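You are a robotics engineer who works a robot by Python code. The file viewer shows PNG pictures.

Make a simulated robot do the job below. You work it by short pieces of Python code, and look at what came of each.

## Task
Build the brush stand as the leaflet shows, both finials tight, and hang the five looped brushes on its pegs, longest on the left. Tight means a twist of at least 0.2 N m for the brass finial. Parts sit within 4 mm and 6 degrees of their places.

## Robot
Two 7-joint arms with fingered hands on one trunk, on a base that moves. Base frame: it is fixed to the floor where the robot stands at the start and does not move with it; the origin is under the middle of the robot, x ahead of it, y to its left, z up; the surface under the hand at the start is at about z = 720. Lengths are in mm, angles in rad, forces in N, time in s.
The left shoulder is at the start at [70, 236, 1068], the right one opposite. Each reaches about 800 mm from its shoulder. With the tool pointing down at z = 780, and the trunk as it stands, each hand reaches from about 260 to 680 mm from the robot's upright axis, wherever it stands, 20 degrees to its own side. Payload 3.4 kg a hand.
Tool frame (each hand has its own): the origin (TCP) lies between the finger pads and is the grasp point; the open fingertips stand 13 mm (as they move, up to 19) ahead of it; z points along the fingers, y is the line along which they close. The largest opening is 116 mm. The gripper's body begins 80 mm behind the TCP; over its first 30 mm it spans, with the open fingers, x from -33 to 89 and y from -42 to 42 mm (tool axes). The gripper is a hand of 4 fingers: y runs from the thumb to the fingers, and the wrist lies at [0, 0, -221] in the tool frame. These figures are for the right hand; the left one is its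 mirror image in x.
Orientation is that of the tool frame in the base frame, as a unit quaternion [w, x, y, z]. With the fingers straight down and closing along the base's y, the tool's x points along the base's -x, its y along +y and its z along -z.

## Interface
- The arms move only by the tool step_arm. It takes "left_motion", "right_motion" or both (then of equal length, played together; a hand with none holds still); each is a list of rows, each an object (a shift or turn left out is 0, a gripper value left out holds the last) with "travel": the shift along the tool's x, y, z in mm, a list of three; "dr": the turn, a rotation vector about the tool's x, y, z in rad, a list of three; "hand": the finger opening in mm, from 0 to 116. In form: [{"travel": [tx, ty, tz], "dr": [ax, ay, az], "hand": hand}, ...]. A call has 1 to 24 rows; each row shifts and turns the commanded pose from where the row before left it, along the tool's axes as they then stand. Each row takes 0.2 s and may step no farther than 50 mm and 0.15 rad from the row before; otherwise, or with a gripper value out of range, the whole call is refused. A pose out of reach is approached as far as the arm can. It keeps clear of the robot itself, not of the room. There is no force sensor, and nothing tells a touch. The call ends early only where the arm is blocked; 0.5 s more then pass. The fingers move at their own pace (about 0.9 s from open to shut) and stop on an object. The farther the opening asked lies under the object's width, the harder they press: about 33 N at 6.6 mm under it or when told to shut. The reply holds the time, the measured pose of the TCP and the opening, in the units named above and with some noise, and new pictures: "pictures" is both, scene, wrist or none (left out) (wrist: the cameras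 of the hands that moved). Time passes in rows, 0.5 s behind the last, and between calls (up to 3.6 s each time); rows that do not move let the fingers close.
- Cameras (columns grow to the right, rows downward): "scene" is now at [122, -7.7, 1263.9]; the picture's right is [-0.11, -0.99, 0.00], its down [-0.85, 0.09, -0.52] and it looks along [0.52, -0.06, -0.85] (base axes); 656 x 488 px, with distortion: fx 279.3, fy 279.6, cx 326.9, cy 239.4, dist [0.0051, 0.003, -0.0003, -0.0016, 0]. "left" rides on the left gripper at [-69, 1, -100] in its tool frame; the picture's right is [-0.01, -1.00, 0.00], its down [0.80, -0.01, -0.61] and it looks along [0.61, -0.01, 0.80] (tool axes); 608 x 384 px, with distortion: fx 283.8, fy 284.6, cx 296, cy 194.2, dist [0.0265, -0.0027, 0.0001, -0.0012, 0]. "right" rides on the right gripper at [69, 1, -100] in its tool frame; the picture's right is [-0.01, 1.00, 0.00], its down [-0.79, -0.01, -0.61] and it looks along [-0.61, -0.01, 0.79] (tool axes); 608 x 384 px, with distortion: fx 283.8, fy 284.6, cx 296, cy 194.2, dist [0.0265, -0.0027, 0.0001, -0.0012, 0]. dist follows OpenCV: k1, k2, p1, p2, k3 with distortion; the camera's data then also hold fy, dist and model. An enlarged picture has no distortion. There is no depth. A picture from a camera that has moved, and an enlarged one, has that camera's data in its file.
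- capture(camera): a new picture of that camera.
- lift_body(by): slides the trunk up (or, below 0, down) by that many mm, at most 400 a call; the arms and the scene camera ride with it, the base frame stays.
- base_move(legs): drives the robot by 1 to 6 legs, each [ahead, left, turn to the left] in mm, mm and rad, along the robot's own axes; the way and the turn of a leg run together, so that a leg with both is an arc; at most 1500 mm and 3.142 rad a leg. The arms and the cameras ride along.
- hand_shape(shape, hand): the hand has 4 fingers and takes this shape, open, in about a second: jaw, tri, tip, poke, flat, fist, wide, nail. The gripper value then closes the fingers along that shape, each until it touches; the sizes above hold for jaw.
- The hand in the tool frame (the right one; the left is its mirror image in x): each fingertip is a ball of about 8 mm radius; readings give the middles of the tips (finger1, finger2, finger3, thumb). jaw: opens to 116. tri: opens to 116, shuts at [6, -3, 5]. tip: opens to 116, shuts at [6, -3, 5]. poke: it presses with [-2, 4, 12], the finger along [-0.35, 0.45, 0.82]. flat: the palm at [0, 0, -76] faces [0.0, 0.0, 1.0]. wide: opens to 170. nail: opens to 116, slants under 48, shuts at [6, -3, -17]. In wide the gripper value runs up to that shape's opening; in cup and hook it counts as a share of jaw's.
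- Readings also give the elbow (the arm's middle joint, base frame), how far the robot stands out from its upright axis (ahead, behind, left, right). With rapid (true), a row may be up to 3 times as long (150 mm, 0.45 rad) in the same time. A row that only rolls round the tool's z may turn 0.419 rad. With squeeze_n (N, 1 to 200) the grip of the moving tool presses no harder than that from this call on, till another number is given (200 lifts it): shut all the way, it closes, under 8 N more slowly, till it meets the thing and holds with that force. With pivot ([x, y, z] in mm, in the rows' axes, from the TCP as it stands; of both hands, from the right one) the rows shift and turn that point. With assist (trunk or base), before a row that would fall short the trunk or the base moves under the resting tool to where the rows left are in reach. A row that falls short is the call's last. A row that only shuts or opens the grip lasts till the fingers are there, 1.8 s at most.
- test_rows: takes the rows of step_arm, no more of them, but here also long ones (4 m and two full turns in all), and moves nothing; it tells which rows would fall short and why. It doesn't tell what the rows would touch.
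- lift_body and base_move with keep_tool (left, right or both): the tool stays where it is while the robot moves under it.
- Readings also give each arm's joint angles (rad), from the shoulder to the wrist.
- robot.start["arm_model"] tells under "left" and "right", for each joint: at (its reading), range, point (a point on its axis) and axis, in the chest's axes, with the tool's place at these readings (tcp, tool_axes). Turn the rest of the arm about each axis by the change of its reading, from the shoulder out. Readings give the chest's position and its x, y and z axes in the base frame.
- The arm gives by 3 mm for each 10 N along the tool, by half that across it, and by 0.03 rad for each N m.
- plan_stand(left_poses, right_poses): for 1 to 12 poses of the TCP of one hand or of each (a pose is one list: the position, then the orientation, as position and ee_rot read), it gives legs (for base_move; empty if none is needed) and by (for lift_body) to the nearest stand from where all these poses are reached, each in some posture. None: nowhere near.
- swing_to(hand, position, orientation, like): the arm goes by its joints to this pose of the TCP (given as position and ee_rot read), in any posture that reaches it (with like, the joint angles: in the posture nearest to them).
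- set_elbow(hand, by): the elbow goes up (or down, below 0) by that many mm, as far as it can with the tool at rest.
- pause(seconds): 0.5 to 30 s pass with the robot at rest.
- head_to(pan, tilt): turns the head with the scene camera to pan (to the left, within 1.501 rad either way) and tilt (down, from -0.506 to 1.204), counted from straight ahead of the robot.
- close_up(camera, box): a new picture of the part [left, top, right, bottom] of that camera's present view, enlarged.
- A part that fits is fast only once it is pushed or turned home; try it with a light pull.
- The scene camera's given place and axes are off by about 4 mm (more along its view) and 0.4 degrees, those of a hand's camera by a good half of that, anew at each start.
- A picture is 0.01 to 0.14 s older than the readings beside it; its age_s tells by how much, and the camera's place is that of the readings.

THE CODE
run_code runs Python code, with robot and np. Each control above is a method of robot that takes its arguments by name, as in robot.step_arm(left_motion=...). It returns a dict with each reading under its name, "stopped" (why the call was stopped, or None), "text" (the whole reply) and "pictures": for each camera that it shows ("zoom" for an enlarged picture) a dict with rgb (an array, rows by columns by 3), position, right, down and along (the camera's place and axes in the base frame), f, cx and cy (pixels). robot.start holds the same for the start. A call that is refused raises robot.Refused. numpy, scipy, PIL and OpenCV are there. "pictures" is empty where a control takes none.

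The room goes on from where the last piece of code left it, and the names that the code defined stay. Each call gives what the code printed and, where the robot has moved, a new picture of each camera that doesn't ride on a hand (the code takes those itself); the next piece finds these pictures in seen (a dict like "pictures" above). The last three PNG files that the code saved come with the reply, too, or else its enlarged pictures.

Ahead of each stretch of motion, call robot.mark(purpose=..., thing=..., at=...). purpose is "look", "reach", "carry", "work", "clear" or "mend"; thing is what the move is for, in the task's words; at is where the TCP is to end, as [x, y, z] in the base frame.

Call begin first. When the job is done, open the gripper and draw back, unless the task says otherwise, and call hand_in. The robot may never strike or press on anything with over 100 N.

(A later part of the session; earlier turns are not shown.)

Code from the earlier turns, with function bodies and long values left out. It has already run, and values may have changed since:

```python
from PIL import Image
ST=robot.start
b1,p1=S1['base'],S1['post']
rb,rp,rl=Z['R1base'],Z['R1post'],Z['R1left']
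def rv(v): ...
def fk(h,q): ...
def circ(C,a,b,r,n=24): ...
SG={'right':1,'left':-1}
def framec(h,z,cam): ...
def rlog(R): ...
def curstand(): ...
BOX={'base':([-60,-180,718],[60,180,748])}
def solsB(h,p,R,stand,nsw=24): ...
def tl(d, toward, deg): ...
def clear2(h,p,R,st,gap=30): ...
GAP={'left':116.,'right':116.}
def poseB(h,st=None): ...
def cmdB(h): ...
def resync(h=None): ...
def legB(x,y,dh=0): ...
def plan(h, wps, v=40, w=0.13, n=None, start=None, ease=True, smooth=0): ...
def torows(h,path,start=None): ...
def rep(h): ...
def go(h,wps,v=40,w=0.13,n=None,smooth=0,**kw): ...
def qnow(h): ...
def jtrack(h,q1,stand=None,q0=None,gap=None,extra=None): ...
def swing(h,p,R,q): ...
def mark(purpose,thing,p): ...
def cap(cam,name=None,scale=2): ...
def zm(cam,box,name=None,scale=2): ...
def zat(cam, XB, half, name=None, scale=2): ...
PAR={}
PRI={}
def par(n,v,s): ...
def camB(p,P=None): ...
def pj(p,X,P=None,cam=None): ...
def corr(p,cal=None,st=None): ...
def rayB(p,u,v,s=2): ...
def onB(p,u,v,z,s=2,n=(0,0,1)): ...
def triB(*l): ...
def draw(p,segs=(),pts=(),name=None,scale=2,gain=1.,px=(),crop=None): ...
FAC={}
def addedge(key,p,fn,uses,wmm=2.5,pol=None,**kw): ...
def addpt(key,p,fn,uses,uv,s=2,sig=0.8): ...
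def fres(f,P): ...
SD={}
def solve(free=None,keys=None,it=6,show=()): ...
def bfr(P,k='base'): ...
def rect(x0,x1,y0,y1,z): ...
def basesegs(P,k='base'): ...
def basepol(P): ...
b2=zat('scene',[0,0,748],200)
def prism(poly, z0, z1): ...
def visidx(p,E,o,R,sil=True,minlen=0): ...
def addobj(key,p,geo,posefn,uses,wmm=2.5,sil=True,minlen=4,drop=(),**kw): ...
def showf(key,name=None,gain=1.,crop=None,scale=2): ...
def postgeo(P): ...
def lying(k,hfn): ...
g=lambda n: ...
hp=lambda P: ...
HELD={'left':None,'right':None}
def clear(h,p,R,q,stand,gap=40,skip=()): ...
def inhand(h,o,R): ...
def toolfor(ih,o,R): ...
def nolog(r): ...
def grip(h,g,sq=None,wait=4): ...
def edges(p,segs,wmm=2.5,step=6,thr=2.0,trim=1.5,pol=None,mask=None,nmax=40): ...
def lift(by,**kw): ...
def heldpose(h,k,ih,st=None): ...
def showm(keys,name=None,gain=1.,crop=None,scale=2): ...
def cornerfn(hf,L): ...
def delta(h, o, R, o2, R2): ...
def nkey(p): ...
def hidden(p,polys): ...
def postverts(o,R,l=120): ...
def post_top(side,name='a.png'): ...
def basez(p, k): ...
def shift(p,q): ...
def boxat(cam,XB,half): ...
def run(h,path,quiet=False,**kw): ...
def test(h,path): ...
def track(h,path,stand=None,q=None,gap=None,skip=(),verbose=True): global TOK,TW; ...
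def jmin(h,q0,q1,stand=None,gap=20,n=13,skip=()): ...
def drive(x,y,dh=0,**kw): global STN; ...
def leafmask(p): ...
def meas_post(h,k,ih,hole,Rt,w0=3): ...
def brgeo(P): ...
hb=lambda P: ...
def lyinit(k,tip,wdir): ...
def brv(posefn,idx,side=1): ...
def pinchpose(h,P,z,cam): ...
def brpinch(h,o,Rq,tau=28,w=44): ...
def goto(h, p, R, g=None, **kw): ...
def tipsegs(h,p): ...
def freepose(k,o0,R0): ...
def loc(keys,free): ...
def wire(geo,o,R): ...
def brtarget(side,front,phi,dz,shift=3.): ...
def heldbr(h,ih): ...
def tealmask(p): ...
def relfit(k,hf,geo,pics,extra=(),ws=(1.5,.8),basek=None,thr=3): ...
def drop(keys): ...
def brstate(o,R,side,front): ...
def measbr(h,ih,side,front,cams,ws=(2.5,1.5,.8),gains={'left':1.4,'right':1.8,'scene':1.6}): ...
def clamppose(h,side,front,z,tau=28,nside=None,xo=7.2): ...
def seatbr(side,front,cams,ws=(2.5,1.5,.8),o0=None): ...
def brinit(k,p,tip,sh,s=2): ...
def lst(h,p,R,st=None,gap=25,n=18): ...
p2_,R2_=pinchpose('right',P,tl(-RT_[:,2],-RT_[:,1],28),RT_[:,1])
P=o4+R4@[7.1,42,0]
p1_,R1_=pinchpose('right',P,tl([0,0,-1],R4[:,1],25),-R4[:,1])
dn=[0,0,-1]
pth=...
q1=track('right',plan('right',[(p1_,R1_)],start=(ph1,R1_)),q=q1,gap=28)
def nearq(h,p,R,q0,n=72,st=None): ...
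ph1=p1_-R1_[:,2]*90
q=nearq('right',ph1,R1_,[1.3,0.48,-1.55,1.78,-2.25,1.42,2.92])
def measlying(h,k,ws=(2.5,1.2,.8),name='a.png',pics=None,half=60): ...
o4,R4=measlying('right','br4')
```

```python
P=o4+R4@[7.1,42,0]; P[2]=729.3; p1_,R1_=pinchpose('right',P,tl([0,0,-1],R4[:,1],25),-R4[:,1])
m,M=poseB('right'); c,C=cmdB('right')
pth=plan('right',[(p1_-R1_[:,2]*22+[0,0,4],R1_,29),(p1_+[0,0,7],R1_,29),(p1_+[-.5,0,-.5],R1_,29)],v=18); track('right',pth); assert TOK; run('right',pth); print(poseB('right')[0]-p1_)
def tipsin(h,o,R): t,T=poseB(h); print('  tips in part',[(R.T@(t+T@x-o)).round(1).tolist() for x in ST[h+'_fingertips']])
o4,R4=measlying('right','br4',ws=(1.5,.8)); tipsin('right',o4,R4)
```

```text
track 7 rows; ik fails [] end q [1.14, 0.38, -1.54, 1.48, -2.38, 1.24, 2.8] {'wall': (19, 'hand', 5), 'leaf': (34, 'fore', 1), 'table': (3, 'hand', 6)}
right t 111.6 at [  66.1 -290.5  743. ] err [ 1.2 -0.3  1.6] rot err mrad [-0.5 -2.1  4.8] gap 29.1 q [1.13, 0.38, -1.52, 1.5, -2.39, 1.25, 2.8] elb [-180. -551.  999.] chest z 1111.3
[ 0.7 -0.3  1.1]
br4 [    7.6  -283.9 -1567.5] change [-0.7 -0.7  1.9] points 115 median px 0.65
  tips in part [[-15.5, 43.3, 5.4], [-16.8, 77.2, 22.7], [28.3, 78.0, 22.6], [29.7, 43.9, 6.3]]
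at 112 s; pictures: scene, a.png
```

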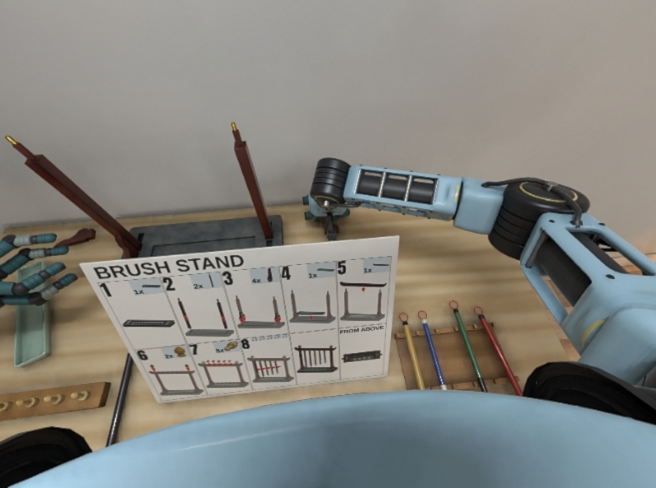

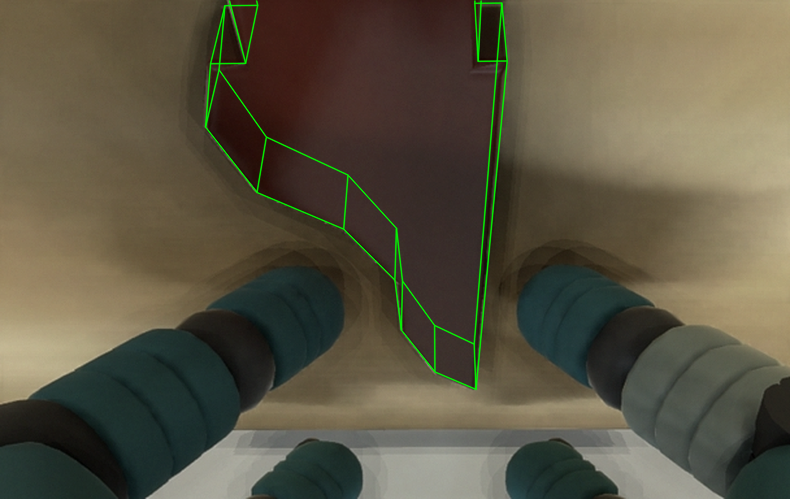

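```python
grip('right',0,sq=15,wait=4)
Rn=rv([0,0,np.pi/2]); mark('carry','bracket',[-15,-372,742])
c,C=cmdB('right'); go('right',[(c+[-3,0,13],C)],n=3); print(ST['right_fingertips'])
def measheld(h,o0,R0,sig=[4,4,4,120,120,120],ws=(4,2.5,1.5,.8),name='a.png'):
    par('k',np.zeros(6),sig); pf=freepose('k',o0,R0); p=zat(h,o0+R0@[15,25,0],65); tm=tealmask(p)
    for w in ws: n=addobj('t',p,brgeo,pf,['k'],w,thr=3,minlen=3,trim=.8,step=4,mask=tm); loc(['t'],['k'])
    r=np.abs(fres(FAC['t'],PAR)*FAC['t']['sig']); print('k',PAR['k'],SD['k'],'points',n,'median px',np.median(r).round(2)); drop(['t'])
    o,R=pf(PAR); draw(p,wire(brgeo(PAR),o,R),name=name,gain=1.6,scale=1.3); tipsin(h,o,R); return o,R,p
o,R,p=measheld('right',o4+[-3,0,10],R4)
```

```text
right t 113.8 at [  66.1 -290.4  742.9] err [ 1.2 -0.2  1.5] rot err mrad [-0.5 -2.1  4.8] gap 7.5 q [1.13, 0.38, -1.52, 1.5, -2.39, 1.25, 2.8] elb [-176. -553. 1001.] chest z 1111.3
  tips [[18.5, 10.7, 4.0], [-19.4, 6.8, 4.1], [-18.7, -3.5, 4.2], [19.1, -13.6, 4.5]]
right t 115.1 at [  63.4 -291.   753.6] err [ 1.5 -0.8 -0.8] rot err mrad [ 2.4 -0.3  1.4] gap 7.8 q [1.14, 0.4, -1.51, 1.54, -2.38, 1.28, 2.8] elb [-179. -555. 1000.] chest z 1111.3
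[[18.5, 10.7, 4.0], [-19.4, 6.8, 4.1], [-18.7, -3.5, 4.2], [18.9, -13.0, 3.6]]
k [ -0.1   1.4   1.6 -18.1 -38.4 -37. ] [ 0.2  0.1  0.6 18.4  9.5  3.7] points 102 median px 0.65
  tips in part [[-3.6, 44.0, 4.2], [-0.7, 79.1, 18.8], [9.6, 78.8, 18.2], [20.1, 44.3, 3.9]]
at 115 s; pictures: scene, a.png
```

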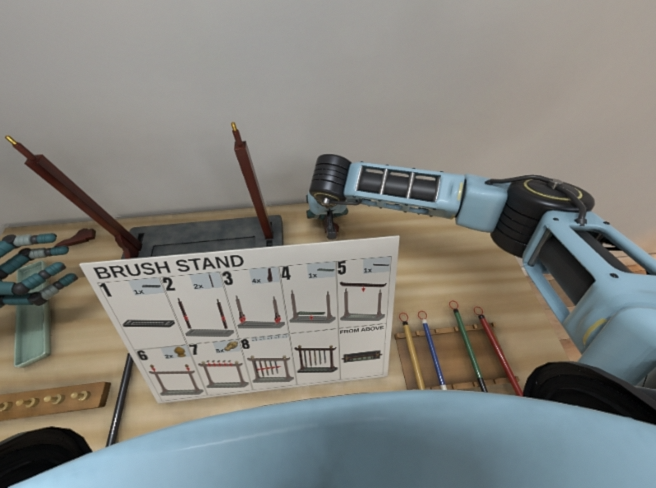

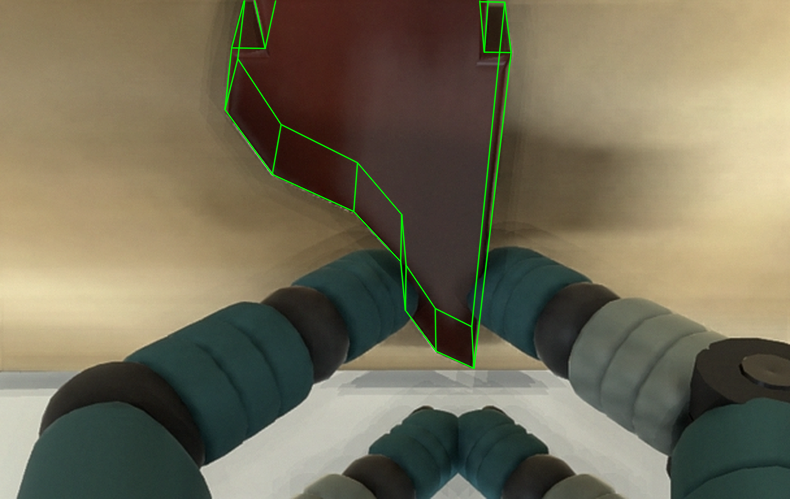

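```python
ih=inhand('right',o,R); R5=rv([0,0,np.pi/2])@R4; o5=np.array([-15,-390,o4[2]])-R5@[7.1,44,0]
p5,T5=toolfor((R1_.T@(o4-np.array([66.1,-290.4,743])),R1_.T@R4),o5,R5)
c,C=cmdB('right')
pth=plan('right',[(p5+[0,0,12],T5),(p5+[0,0,.5],T5)],v=16,w=.13); track('right',pth,gap=10); assert TOK and TW>0
run('right',pth); print(poseB('right')[0]-p5)
c,C=cmdB('right'); p6,T6=brpinch('right',o5,R5); p6[2]+=1.5; Tm=framec('right',tl(dn,[-1,0,0],5),[1,0,0]); ph6=p6-T6[:,2]*50
pth=[[c,C,30.]]*3+plan('right',[(c+[0,-6,25],C,30),([-32,-392,790],Tm,30),(ph6,T6,30)],v=16,w=.2,smooth=1)
for r_ in pth: r_[2]=30.
track('right',pth[3:]); assert TOK and TW>0
mark('reach','bracket',p6); run('right',pth,rapid=True)
par('br4',[o5[0],o5[1],0],[10,10,100]); o5,R5=measlying('right','br4',ws=(4,2.5,1.2,.8))
```

```text
track 14 rows; ik fails [] end q [1.18, 0.85, -1.57, 1.63, -1.5, 1.0, 0.67] {'wall': (25, 'hand', 0), 'leaf': (41, 'fore', 0), 'table': (5, 'hand', 13)}
right t 118.3 at [ -14.1 -376.6  746.4] err [ 1.3 -1.   2.9] rot err mrad [-2.5 -1.6 -0.7] gap 7.5 q [1.18, 0.86, -1.56, 1.65, -1.51, 1.0, 0.68] elb [-235. -663. 1034.] chest z 1110.8
[ 1.3 -1.   3.4]
  track 19 rows; ik fails [] end q [1.5, 0.3, -1.88, 1.46, -1.79, 1.69, -1.95] {'wall': (35, 'hand', 11), 'leaf': (59, 'fore', 18), 'table': (14, 'hand', 0)}
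right t 123.8 at [ -15.6 -380.3  787.8] err [-0.6  0.6  0.9] rot err mrad [-4.   0.8  3. ] gap 31.0 q [1.49, 0.31, -1.87, 1.48, -1.8, 1.7, -1.94] elb [-151. -534. 1084.] chest z 1111.0
br4 [ -22.4 -437.4  -28.8] change [ -0.5  -3.4 -28.8] points 110 median px 0.45
at 124 s; pictures: scene, a.png
```

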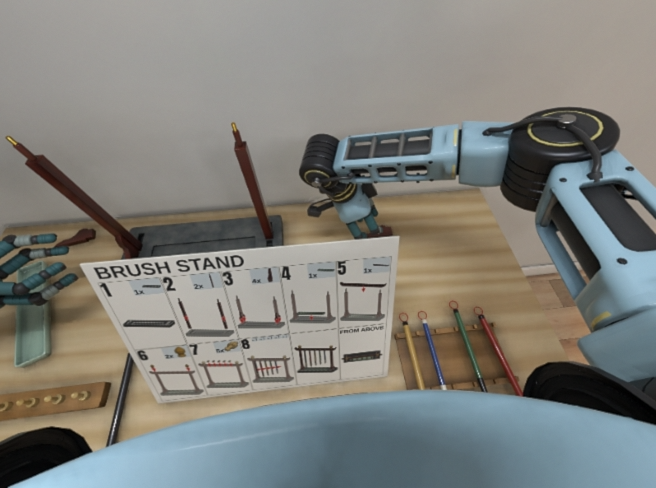

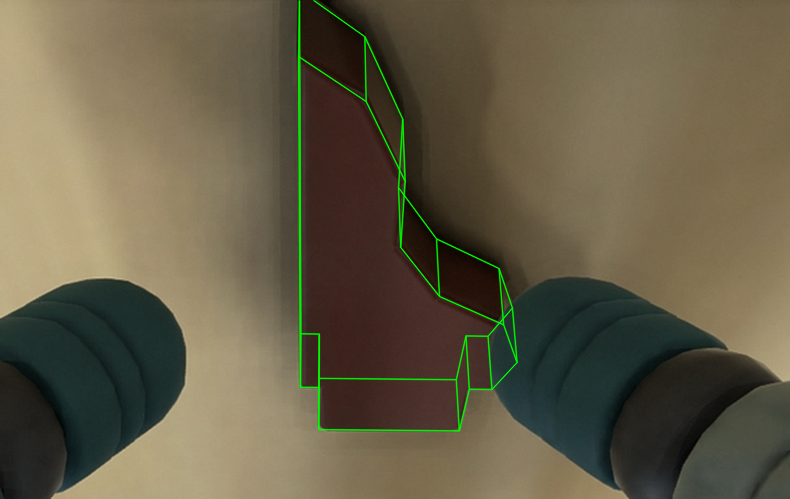

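```python
def brpinch(h,o,Rq,tau=26,w=43,z=729.3):
    P=o+Rq@[7.1,w,0]; P[2]=z; return pinchpose(h,P,tl([0,0,-1],-Rq[:,1],tau),Rq[:,1])
def pickbr(h,k,tau=26):
    o,R=lying(k,hb)(PAR); pg,Rg=brpinch(h,o,R,tau); mark('reach','bracket',pg)
    pth=plan(h,[(pg-Rg[:,2]*14+[0,0,5],Rg,29),(pg+[0,0,5],Rg,29),(pg+[0,0,-.5],Rg,29)],v=14); track(h,pth); assert TOK and TW>0; run(h,pth)
    old=PAR[k].copy(); o,R=measlying(h,k,ws=(2,1,.8),name='b.png'); tipsin(h,o,R); t,T=poseB(h); mid=R.T@(t+T@[19*SG[h],0,5]-o)
    assert abs(mid[0]-7.1)<2.5 and 38<mid[1]<47.5 and mid[2]<7,mid
    grip(h,0,sq=18,wait=4); mark('carry','bracket',pg+[0,0,13])
    c,C=cmdB(h); go(h,[(c+[0,0,13],C)],n=3); print(ST[h+'_fingertips'])
    return measheld(h,o+[0,0,poseB(h)[0][2]-t[2]],R)
o,R,p=pickbr('right','br4')
```

```text
track 5 rows; ik fails [] end q [1.42, 0.38, -1.91, 1.45, -1.85, 1.58, -1.96] {'leaf': (59, 'fore', 0), 'table': (3, 'hand', 4)}
right t 125.2 at [ -14.7 -410.6  742.3] err [-0.1 -1.   0.7] rot err mrad [ 0.8 -1.9  3.1] gap 31.1 q [1.42, 0.38, -1.91, 1.47, -1.86, 1.59, -1.95] elb [-162. -554. 1063.] chest z 1111.1
br4 [ -23.3 -437.3  -28.5] change [-0.9  0.1  0.3] points 113 median px 0.61
  tips in part [[30.9, 42.3, 6.1], [31.3, 8.9, 22.3], [-15.4, 7.7, 21.5], [-14.7, 42.5, 5.7]]
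right t 126.8 at [ -14.2 -410.2  742.5] err [ 0.3 -0.7  0.9] rot err mrad [ 2.3 -0.6  2.8] gap 6.7 q [1.42, 0.38, -1.91, 1.47, -1.86, 1.58, -1.96] elb [-162. -554. 1063.] chest z 1111.0
  tips [[19.0, 15.9, 4.8], [-19.0, 8.9, 4.9], [-19.1, -5.1, 5.2], [18.0, -12.6, 5.2]]
right t 127.8 at [ -14.2 -409.3  755.9] err [0.3 0.2 1.3] rot err mrad [ 2.4 -3.   4.7] gap 7.0 q [1.45, 0.39, -1.9, 1.49, -1.84, 1.61, -1.95] elb [-157. -558. 1069.] chest z 1111.0
[[19.0, 14.7, 3.7], [-19.1, 7.9, 2.8], [-18.8, -4.5, 4.5], [18.1, -11.3, 3.4]]
k [ 2.2  0.8 -1.6 10.6  2.7 -5.4] [0.1 0.7 0.5 8.5 9.7 2.1] points 74 median px 0.31
  tips in part [[20.5, 43.1, 7.2], [14.0, 9.3, 24.9], [1.6, 8.7, 23.2], [-5.4, 42.1, 7.7]]
at 128 s; pictures: scene, b.png, a.png
```

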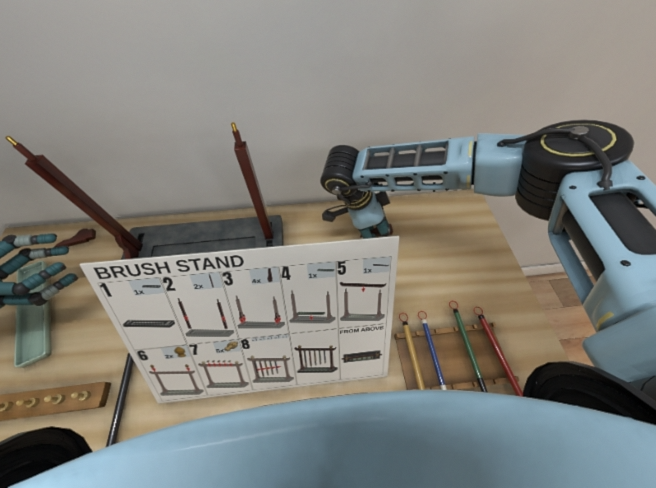

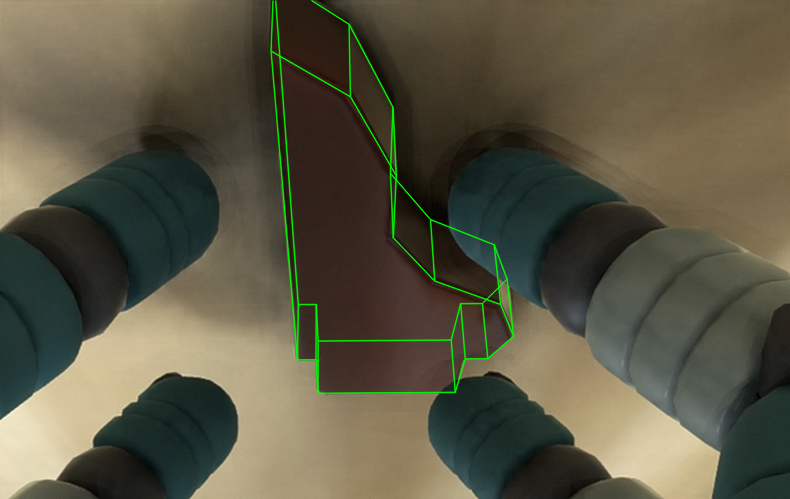

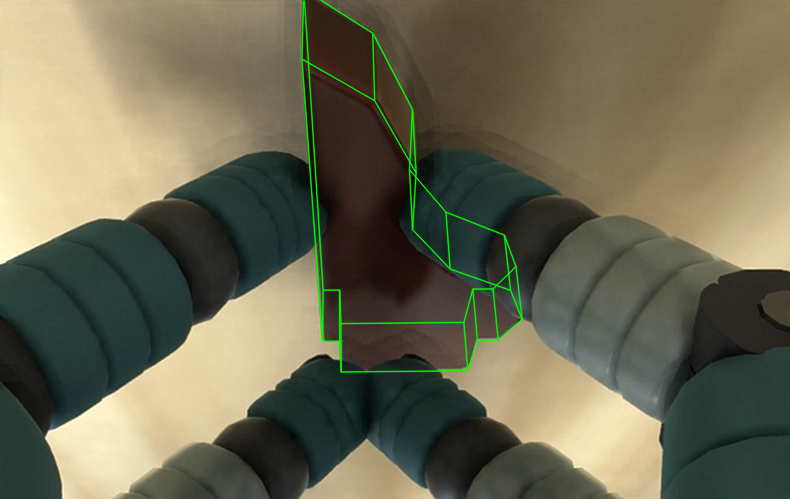

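```python
IB=inhand('right',o,R); heldbr('right',IB)
st=curstand(); _,_,J,A=fk('right',qnow('right')); W=st[0]+st[1]@J[5]; t,T=poseB('right'); W=t+T@[0,0,-221]; a6=st[1]@A[5]; e1=T[:,2]; e2=np.cross(a6,e1)
p=zat('scene',W,110); draw(p,circ(W+a6*30,e1,e2,33)+circ(W-a6*30,e1,e2,33),[W],name='a.png',gain=1.5,scale=1.2)
p=cap('left'); draw(p,[([112,-600,719],[112,100,719])]+list(basesegs(PAR)),name='b.png',scale=1.5)
oT,RT_=brtarget(-1,False,19,14,2.6); pH,RH=toolfor(IB,oT,RT_); print(pH,RH[:,2],'wrist',pH+RH@[0,0,-221])
c,C=cmdB('right'); D=rlog(C.T@RH)
pth=plan('right',[(c+[0,8,40],C@rv(.05*D)),([5,-300,830],C@rv(.5*D)),(pH+[0,-40,18],C@rv(.92*D)),(pH,RH)],v=22,w=.11,smooth=2)
q=track('right',pth,gap=14); test('right',pth+plan('right',[(pH-[0,0,26],RH)],start=(pH,RH))); q=track('right',plan('right',[(pH-[0,0,24],RH)],start=(pH,RH)),q=q,gap=14)
_,_,J,A=fk('right',q); print('joint 6 axis',st[1]@A[5])
```

```text
[  28.1 -169.7  810.3] [-0.1  0.9 -0.4] wrist [  57.5 -367.7  904.1]
  track 18 rows; ik fails [] end q [0.97, 0.3, -1.2, 1.02, -0.99, 1.04, -2.72] {'wall': (12, 'fore', 15), 'table': (19, 'held', 0), 'base': (16, 'held', 17), 'postR': (2, 'hand', 17)}
every row is in reach
  track 1 rows; ik fails [] end q [0.94, 0.26, -1.2, 0.93, -0.98, 1.05, -2.79] {'wall': (12, 'fore', 0), 'table': (22, 'held', 0), 'base': (-8, 'held', 0), 'postR': (2, 'hand', 0)}
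joint 6 axis [-0.1  0.4  0.9]
at 128 s; pictures: scene, a.png, b.png
```

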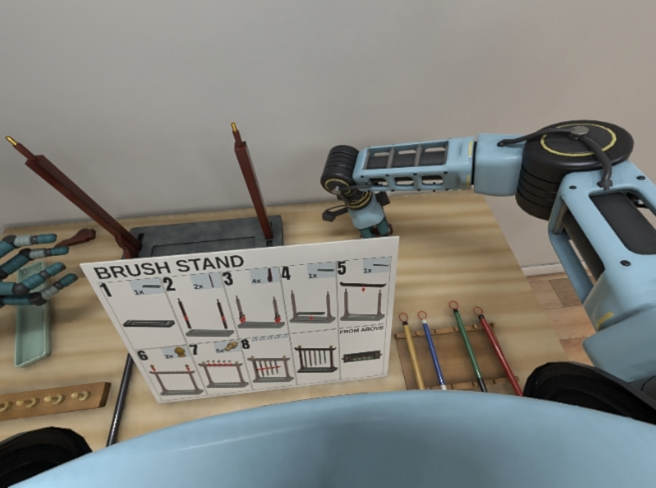

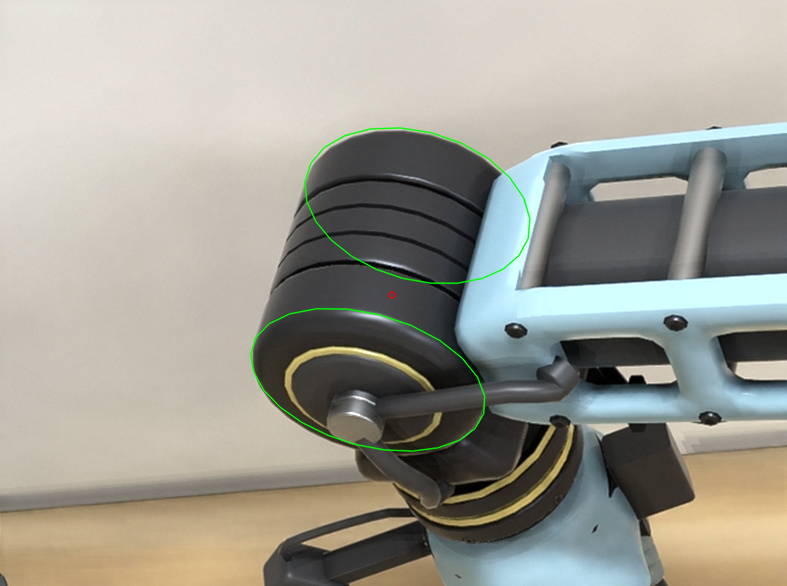

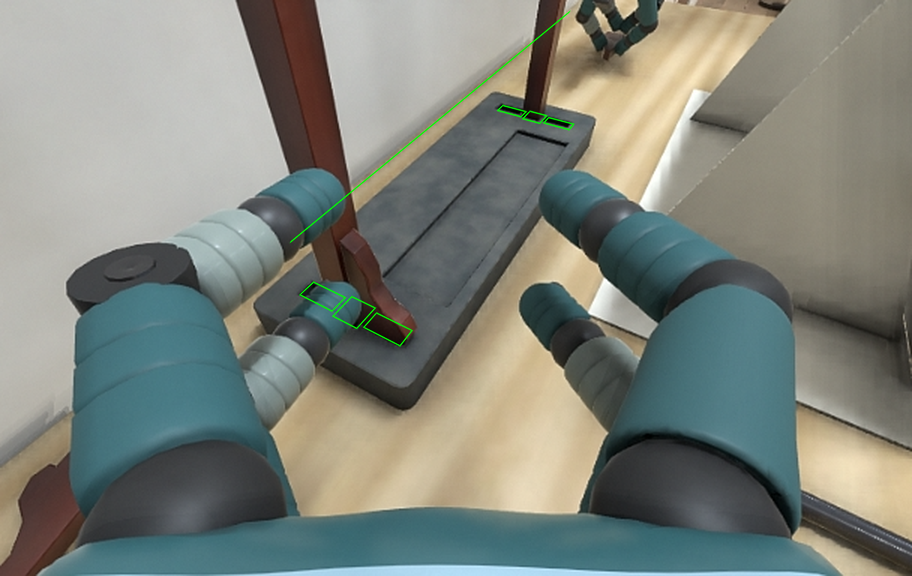

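```python
pH2=pH+[4,0,-3]; mark('carry','bracket',pH-[0,0,22])
pth=plan('right',[(c+[0,8,40],C@rv(.05*D)),([5,-300,830],C@rv(.5*D)),(pH2+[0,-40,18],C@rv(.92*D)),(pH2,RH)],v=22,w=.11,smooth=2)
run('right',pth); print(ST['right_fingertips'],clear('right',*poseB('right'),qnow('right'),curstand(),14))
o,R=measbr('right',IB,-1,False,['right','left','scene'],ws=(4,2.5,1.5,.8))
```

```text
right t 131.9 at [  32.3 -170.   807.8] err [ 0.1 -0.3  0.5] rot err mrad [2.2 4.4 1.4] gap 8.0 q [0.96, 0.29, -1.19, 1.0, -0.99, 1.05, -2.73] elb [-189. -529.  967.] chest z 1113.1
[[19.0, 14.7, 3.7], [-19.1, 7.9, 2.8], [-19.9, -2.9, 3.5], [18.1, -12.3, 3.7]] {'wall': (10, 'fore'), 'leaf': (72, 'fore'), 'table': (44, 'held'), 'base': (14, 'held'), 'postL': (282, 'held'), 'postR': (6, 'hand'), 'brLF': (287, 'held')}
k [  0.8  -0.8  -2.2  53.   26.5 -29.9] [0.1 0.1 0.2 8.1 3.1 4.7]
 outer corner [40.6  0.3 13.6] inner corner [16.2 -1.3 22. ] tip [ 39.8  -3.7 100. ] lean 19.1 sideways -1.6 yaw 3.6
at 132 s; pictures: scene, a.png
```

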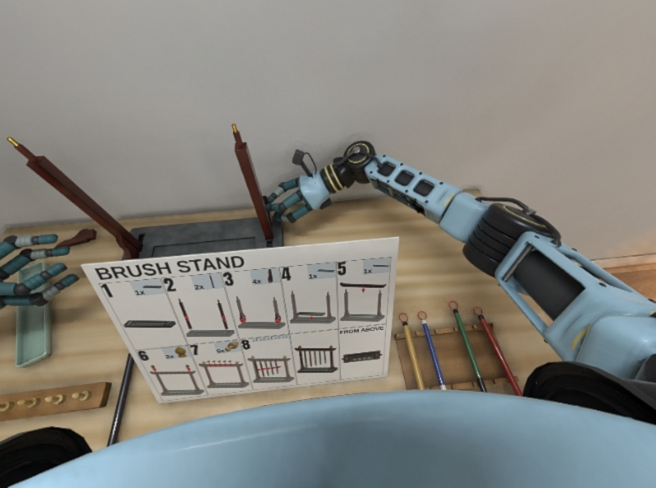

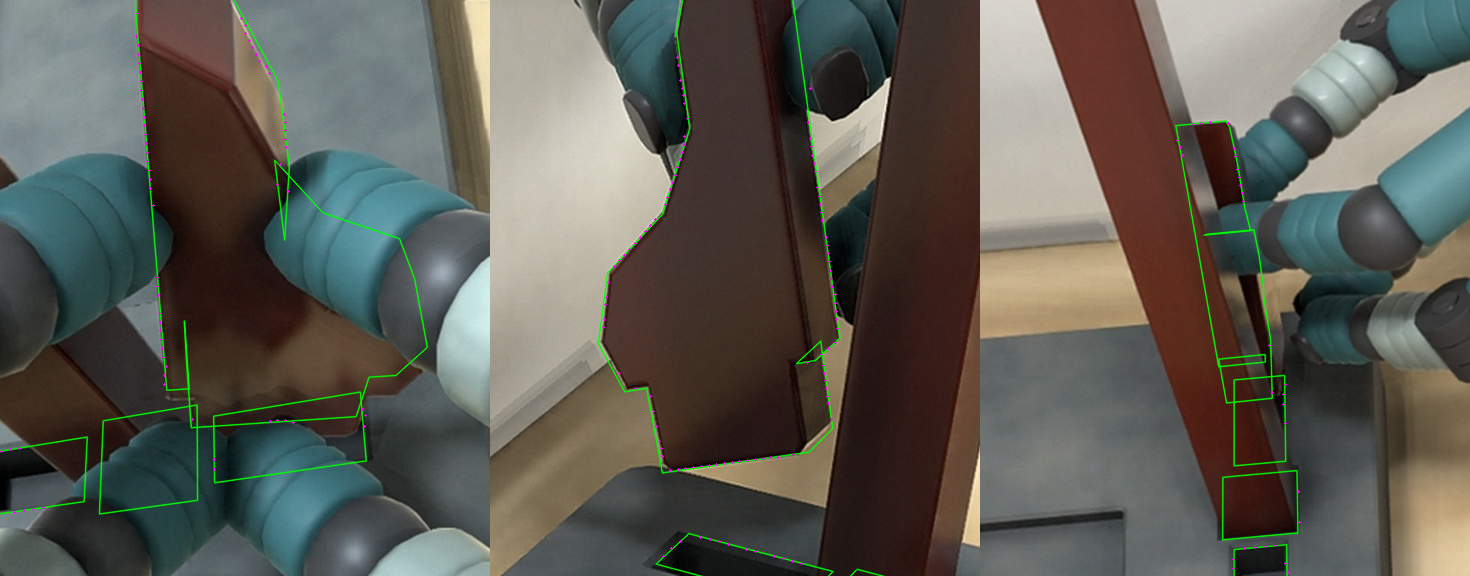

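```python
def measbr(h,ih,side,front,cams,ws=(2.5,1.5,.8),man=None,gains={'left':1.4,'right':2.0,'scene':1.6}):
    global LP
    par('k',np.zeros(6),[2,2,2,50,60,50]); hf=heldpose(h,'k',ih); o,R=hf(PAR)
    LP=pics=[zat(c_,o+R@[12,15,0],62) for c_ in cams]; ex=[]
    for j,(i,idx,sd,uv) in enumerate(man or []):
        uv=np.array(uv,float)+([210-490*i,0] if cams[i]!='scene' else [240-490*i,80]); addpt('m%d'%j,pics[i],brv(hf,idx,sd),['k'],uv,1.5,1.0); ex.append('m%d'%j)
    if ex: loc(ex,['k'])
    keys=relfit('k',hf,brgeo,pics,ex,ws=ws,thr=2); o,R=hf(PAR); print('k',PAR['k'],SD['k']); brstate(o,R,side,front)
    Image.fromarray(np.hstack([showm(['r_o%d'%i,'r_b%d'%i],gain=gains[c_],scale=1.5,crop=[210,0,700,576] if c_!='scene' else [240,80,730,656]) for i,c_ in enumerate(cams)])).save('a.png'); drop(keys)
    return o,R
o,R=measbr('right',IB,-1,False,['right','left','scene'],ws=(1.2,.7),man=[(0,[0,1,4,5,12,11],1,[(167,399),(190,399),(365,398),(393,396),(139,46),(234,85)]),(1,[3,4,5,6,7,9],-1,[(665,470),(649,388),(626,388),(601,342),(609,273),(689,128)])])
```

```text
k [ -1.2   1.1  -4.2 -16.    2.3 -14. ] [0.1 0.2 0.2 5.5 3.6 3.1]
 outer corner [42.5 -4.7 12.5] inner corner [17.9 -4.6 20.5] tip [40.1 -4.9 99. ] lean 18.1 sideways -0.2 yaw -0.3
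at 132 s; pictures: a.png
```

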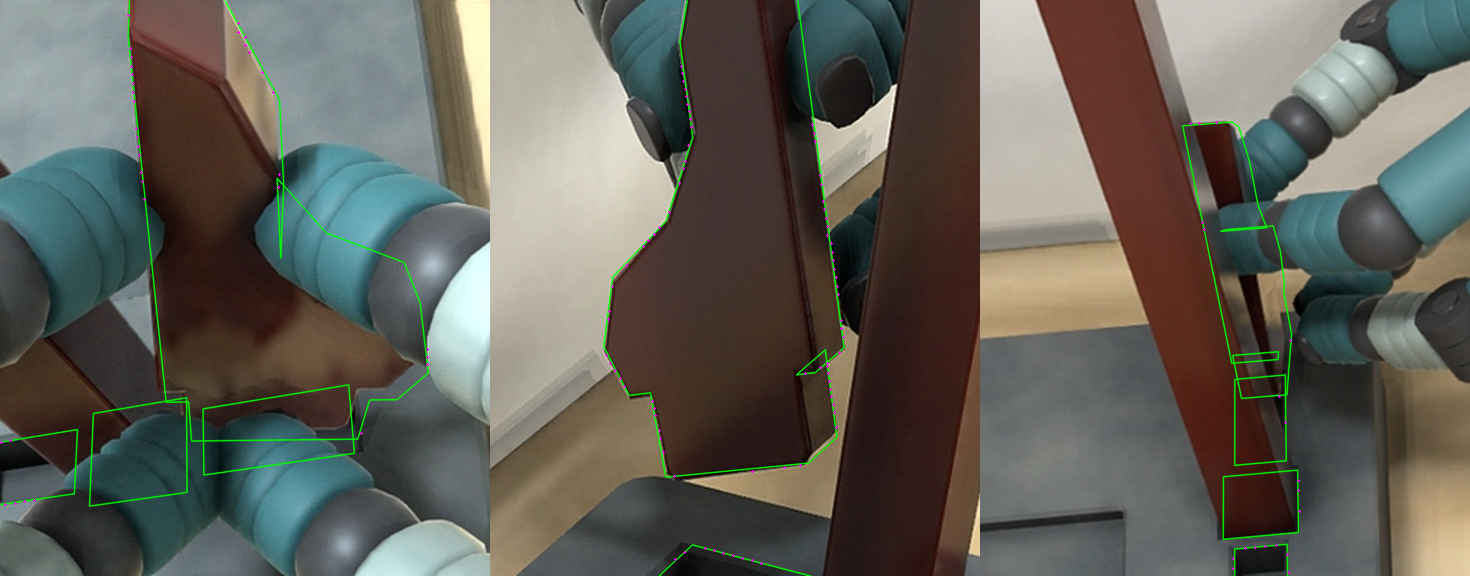

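```python
def measbr(h,ih,side,front,cams,ws=(2.5,1.5,.8),man=None,gains={'left':1.4,'right':2.0,'scene':1.6}):
    global LP
    par('k',np.zeros(6),[2,2,2,50,60,50]); hf=heldpose(h,'k',ih); o,R=hf(PAR); ex=[]
    if man is None: LP=[zat(c_,o+R@[12,15,0],62) for c_ in cams]
    pics=LP
    for p in pics: PAR[nkey(p)][:]=0
    for j,(i,idx,sd,uv) in enumerate(man or []):
        uv=np.array(uv,float)+([210-490*i,0] if cams[i]!='scene' else [240-490*i,80]); addpt('m%d'%j,pics[i],brv(hf,idx,sd),['k'],uv,1.5,1.5); ex.append('m%d'%j)
    if ex: loc(ex,['k'])
    keys=relfit('k',hf,brgeo,pics,ex,ws=ws,thr=2); o,R=hf(PAR); print('k',PAR['k'],SD['k']); brstate(o,R,side,front)
    Image.fromarray(np.hstack([showm(['r_o%d'%i,'r_b%d'%i],gain=gains[c_],scale=1.5,crop=[210,0,700,576] if c_!='scene' else [240,80,730,656]) for i,c_ in enumerate(cams)])).save('a.png'); drop(keys)
    return o,R
o,R=measbr('right',IB,-1,False,['right','left','scene'],ws=(1.2,.7),man=[(0,[0,1,4,5,12,11],1,[(157,391),(182,391),(357,390),(385,388),(130,38),(226,78)]),(1,[3,4,5,6,7,9],-1,[(668,478),(652,394),(630,395),(605,348),(613,280),(693,135)])])
```

```text
k [-0.8 -0.4 -5.3 18.9 30.1 -8.1] [0.1 0.2 0.2 5.8 3.8 3.4]
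 outer corner [40.9 -4.3 13.2] inner corner [16.5 -4.9 21.8] tip [40.3 -7.5 99.7] lean 19.3 sideways -1.8 yaw 1.3
at 132 s; pictures: a.png
```

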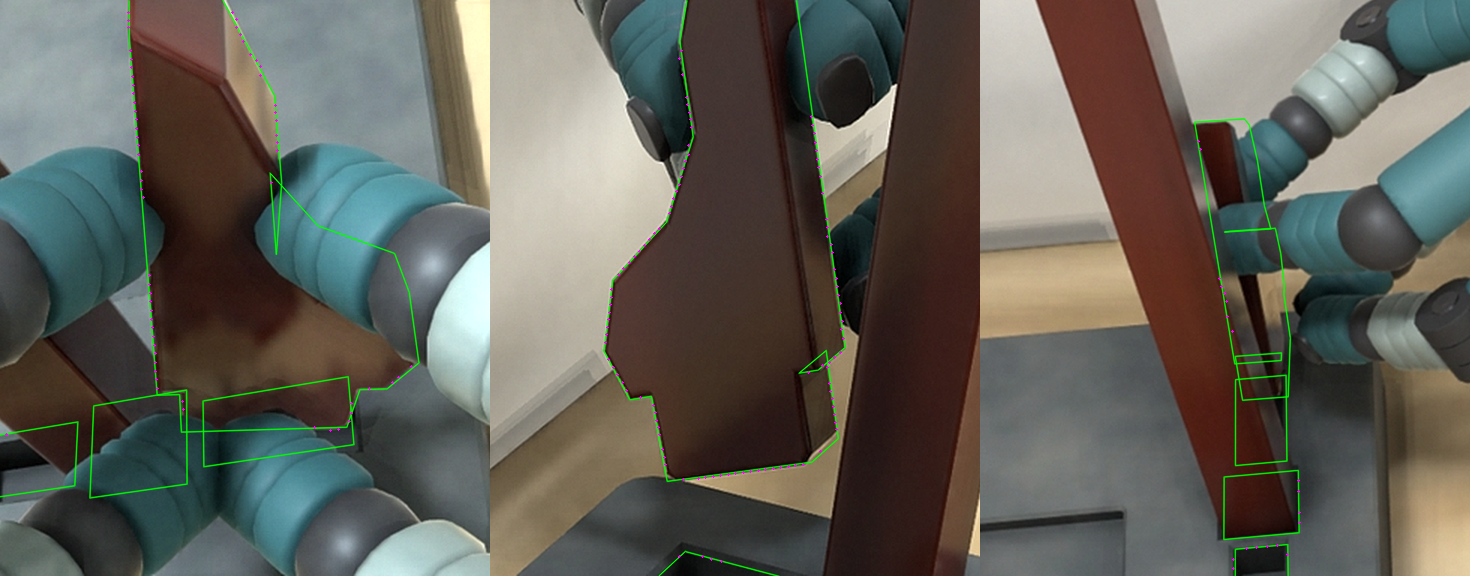

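```python
par('bout',[60,180,116.5,2,-50],[1,1,1,1,1])
def baseout(P):
    o,R=bfr(P); a,b,c,d,e=P['bout']
    sg=[([a,-b+9,-.3],[a,b-9,-.3]),([-a,-b+9,-.3],[-a,b-9,-.3]),([-a+9,b,-.3],[a-9,b,-.3]),([-a+9,-b,-.3],[a-9,-b,-.3])]+[(u+.04*(v-u),v-.04*(v-u)) for u,v in rect(e,d,-c,c,0)]
    return o+np.array(sg)@R.T
def occl(p,boxes,m=1.5):
    c0=camB(p)[0]
    def f(c,X):
        d=X-c0
        for lo,hi in boxes:
            t1=(np.array(lo)-m-c0)/(d+1e-9); t2=(np.array(hi)+m-c0)/(d+1e-9); a=np.minimum(t1,t2).max(); b=np.maximum(t1,t2).min()
            if a<b and 0<a<1-2.5/np.linalg.norm(d): return True
        return False
    return f
for w in (1.5,1):
    for k,p in [('s1',b1),('r1',rb),('s2',b2)]:
        lm=leafmask(p) if p['cam']=='scene' else tealmask(p); addedge('bo_'+k,p,baseout,['base','bout'],w,thr=2,mask=lm)
    solve(show=['base','bout','scene','left','right','tab'] if w==1 else ())
def relfit(k,hf,geo,pics,extra=(),ws=(1.5,.8),thr=3,uses=None,zmin=750):
    fr=[k]+[nkey(p) for p in pics]; posts=[BOX[n] for n in BOX if n!='base']
    for w in ws:
        o,R=hf(PAR); V=np.array([x for s in wire(geo(PAR),o,R) for x in s]); keys=list(extra)
        for i,p in enumerate(pics):
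            lm=leafmask(p) if p['cam']=='scene' else (lambda c,X:False); tm=tealmask(p); om=occl(p,posts); hm=hidden(p,[V])
            addobj('r_o%d'%i,p,geo,hf,[k],w,thr=thr,minlen=3,trim=.8,step=5,mask=lambda c,X:lm(c,X) or tm(c,X) or om(c,X) or X[2]<zmin)
            bm=lambda c,X:hm(c,X) or lm(c,X) or tm(c,X) or om(c,X)
            addedge('r_b%d'%i,p,basesegs,['base'],max(w,1.2),pol=basepol,thr=1.5,mask=bm); addedge('r_c%d'%i,p,baseout,['base'],max(w,1.2),thr=2.5,mask=bm); keys+=['r_o%d'%i,'r_b%d'%i,'r_c%d'%i]
        loc(keys,fr)
    return keys
def measbr(h,ih,side,front,cams,ws=(2.5,1.5,.8),man=None,gains={'left':1.4,'right':2.0,'scene':1.6},reuse=False):
    global LP
    par('k',np.zeros(6),[2,2,2,50,60,50]); hf=heldpose(h,'k',ih); o,R=hf(PAR); ex=[]
    if man is None and not reuse: LP=[zat(c_,o+R@[12,5,0],62 if c_==h else 85) for c_ in cams]
    pics=LP
    for p in pics: PAR[nkey(p)][:]=0
    for j,(i,idx,sd,uv) in enumerate(man or []):
        uv=np.array(uv,float)+([210-490*i,0] if cams[i]!='scene' else [240-490*i,80]); addpt('m%d'%j,pics[i],brv(hf,idx,sd),['k'],uv,1.5,1.5); ex.append('m%d'%j)
    if ex: loc(ex,['k'])
    keys=relfit('k',hf,brgeo,pics,ex,ws=ws,thr=2); o,R=hf(PAR); print('k',PAR['k'],SD['k'],[PAR[nkey(p)] for p in pics]); brstate(o,R,side,front)
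    Image.fromarray(np.hstack([showm(['r_o%d'%i,'r_b%d'%i,'r_c%d'%i],gain=gains[c_],scale=1.5,crop=[210,0,700,576] if c_!='scene' else [240,80,730,656]) for i,c_ in enumerate(cams)])).save('a.png'); drop(keys)
    return o,R
IB=inhand('right',o+[0,2.5,0],R)
o,R=measbr('right',IB,-1,False,['right','left','scene'],ws=(2,1.2,.7))
```

```text
base [0.41, -0.79, 749.87, -3.03] sd [0.3, 0.3, 0.3, 0.8]
  bout [60.0, 179.96, 116.59, 1.71, -51.04] sd [0.1, 0.2, 0.1, 0.1, 0.1]
  scene [-1.7, -1.88, -4.56, -0.17, 3.55, 1.06] sd [0.6, 0.8, 0.7, 1.1, 1.0, 0.9]
  left [1.32, 1.17, 0.48, 2.15, 0.19, 2.01] sd [0.3, 0.4, 0.4, 1.6, 1.2, 1.1]
  right [-0.28, 0.28, 2.49, -0.58, 1.9, -0.28] sd [0.5, 0.6, 0.5, 1.5, 1.2, 1.1]
  tab [719.09] sd [0.4]
k [ -0.    0.1  -0.7 -17.5 -19.8   5.2] [0.1 0.1 0.1 4.5 2.7 2.9] [array([-1. , -0.6, -0.9,  2.7,  0.3,  1.6]), array([ 0.1,  0.7, -0.3, -1.7,  2.3, -2.3]), array([ 0.2, -0. , -0.4, -0.2,  0.8,  1.6])]
 outer corner [41.1 -3.2 13.5] inner corner [16.7 -3.3 22. ] tip [ 40.3  -4.3 100.1] lean 19.1 sideways -0.7 yaw 0.3
at 132 s; pictures: a.png
```

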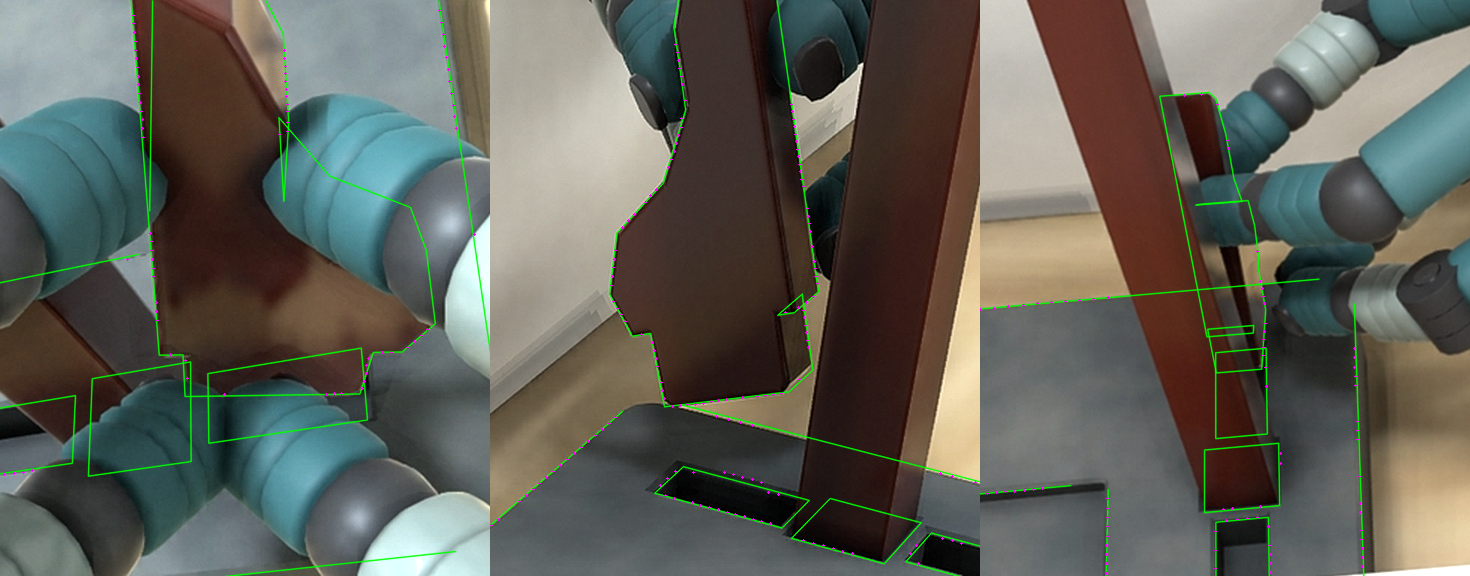

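```python
IB=inhand('right',o,R); oT,RT_=brtarget(-1,False,19,2.5,shift=2.6)
pc,Rc_=delta('right',o,R,oT,RT_); go('right',[(pc,Rc_)],n=4)
o,R=measbr('right',IB,-1,False,['right','left','scene'],ws=(2,1.2,.7))
```

```text
right t 133.1 at [  29.8 -165.2  796.8] err [1.9 0.7 0.4] rot err mrad [ 4.8 -1.2  3.2] gap 7.9 q [0.95, 0.28, -1.2, 0.99, -1.0, 1.04, -2.74] elb [-194. -526.  967.] chest z 1113.1
k [ -1.   -1.   -0.8 -11.4   0.1   5.1] [0.1 0.1 0.1 5.  3.4 3.1] [array([ 0.6,  0.7, -1.6, -0.6, -0.8,  2.1]), array([ 0.2,  0.5, -0.2, -1. ,  1.7,  1.3]), array([ 0.1,  0.2, -0.1, -0.1,  0.9,  2.1])]
 outer corner [37.8 -0.3  2.3] inner corner [13.2 -0.1 10.6] tip [36.2 -0.2 88.9] lean 18.6 sideways -0.1 yaw -0.6
at 133 s; pictures: scene, a.png
```

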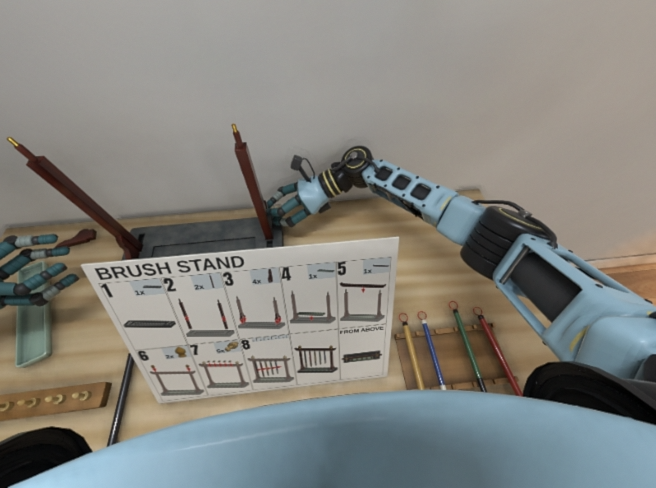

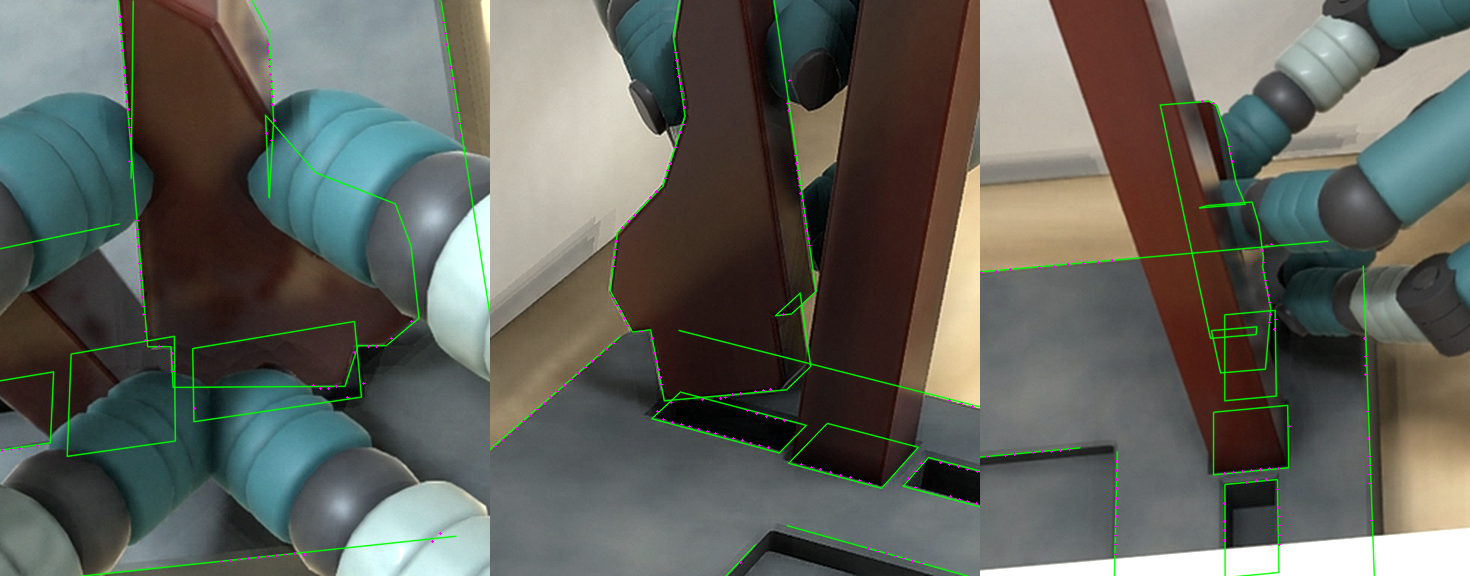

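```python
IB=inhand('right',o,R); c,C=cmdB('right'); mark('work','bracket',c-[0,0,11])
go('right',[(c+[-.7,.2,-3],C),(c+[-1.1,.2,-11],C)],v=3)
o,R=measbr('right',IB,-1,False,['right','left','scene'],ws=(2,1.2,.7))
def clamp_path(h,side,front,tau,g0=23.):
    c,C=cmdB(h); ny=1 if front else -1; s=-1 if front else 1; pq,Rq_=clamppose(h,side,front,45,tau)
    pth=[[c,C,g0]]*3+[[c+np.array(d)*[s,ny,1],C,g0] for d in ([0,2,.5],[0,6,2],[0,12,5],[0,20,8])]
    g=GAP[h]; GAP[h]=g0
    pth+=plan(h,[(pq+[s*10,ny*27,12],C@rv(.6*rlog(C.T@Rq_)),82),(pq+[0,ny*22,8],Rq_,82),(pq+[0,ny*10,3],Rq_,82),(pq,Rq_,82)],start=tuple(pth[-1][:2]),v=11,w=.1); GAP[h]=g
    for r_ in pth[8:]: r_[2]=82.
    return pth
HELD['right']=None; pth=clamp_path('right',-1,False,36); track('right',pth[7:]); test('right',pth)
```

```text
right t 134.5 at [  26.9 -164.6  788.3] err [0.1 1.1 2.9] rot err mrad [ 2.8 -3.  -1.1] gap 7.4 q [0.94, 0.27, -1.2, 0.97, -1.01, 1.03, -2.76] elb [-193. -523.  965.] chest z 1113.6
k [ -0.8  -0.4  -2.4  63.4 -48.1 -26.3] [0.3 0.1 0.4 8.  6.3 5.5] [array([ 0.4,  0.5, -0.3, -0.3,  0.2,  0.9]), array([ 0.1,  0.1,  0.2, -0.7,  1.9, -0.5]), array([ 0.1, -0.2, -0.1,  0.5,  0.8,  0.7])]
 outer corner [34.6 -1.1 -5.8] inner corner [10.2 -2.5  2.6] tip [33.3  1.2 80.7] lean 18.8 sideways 2.7 yaw 3.0
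  track 7 rows; ik fails [] end q [0.97, 0.42, -1.33, 1.34, -1.28, 0.79, -2.66] {'wall': (19, 'fore', 0), 'table': (38, 'hand', 6), 'base': (8, 'hand', 6), 'postR': (7, 'hand', 0)}
every row is in reach
at 136 s; pictures: scene, a.png
```

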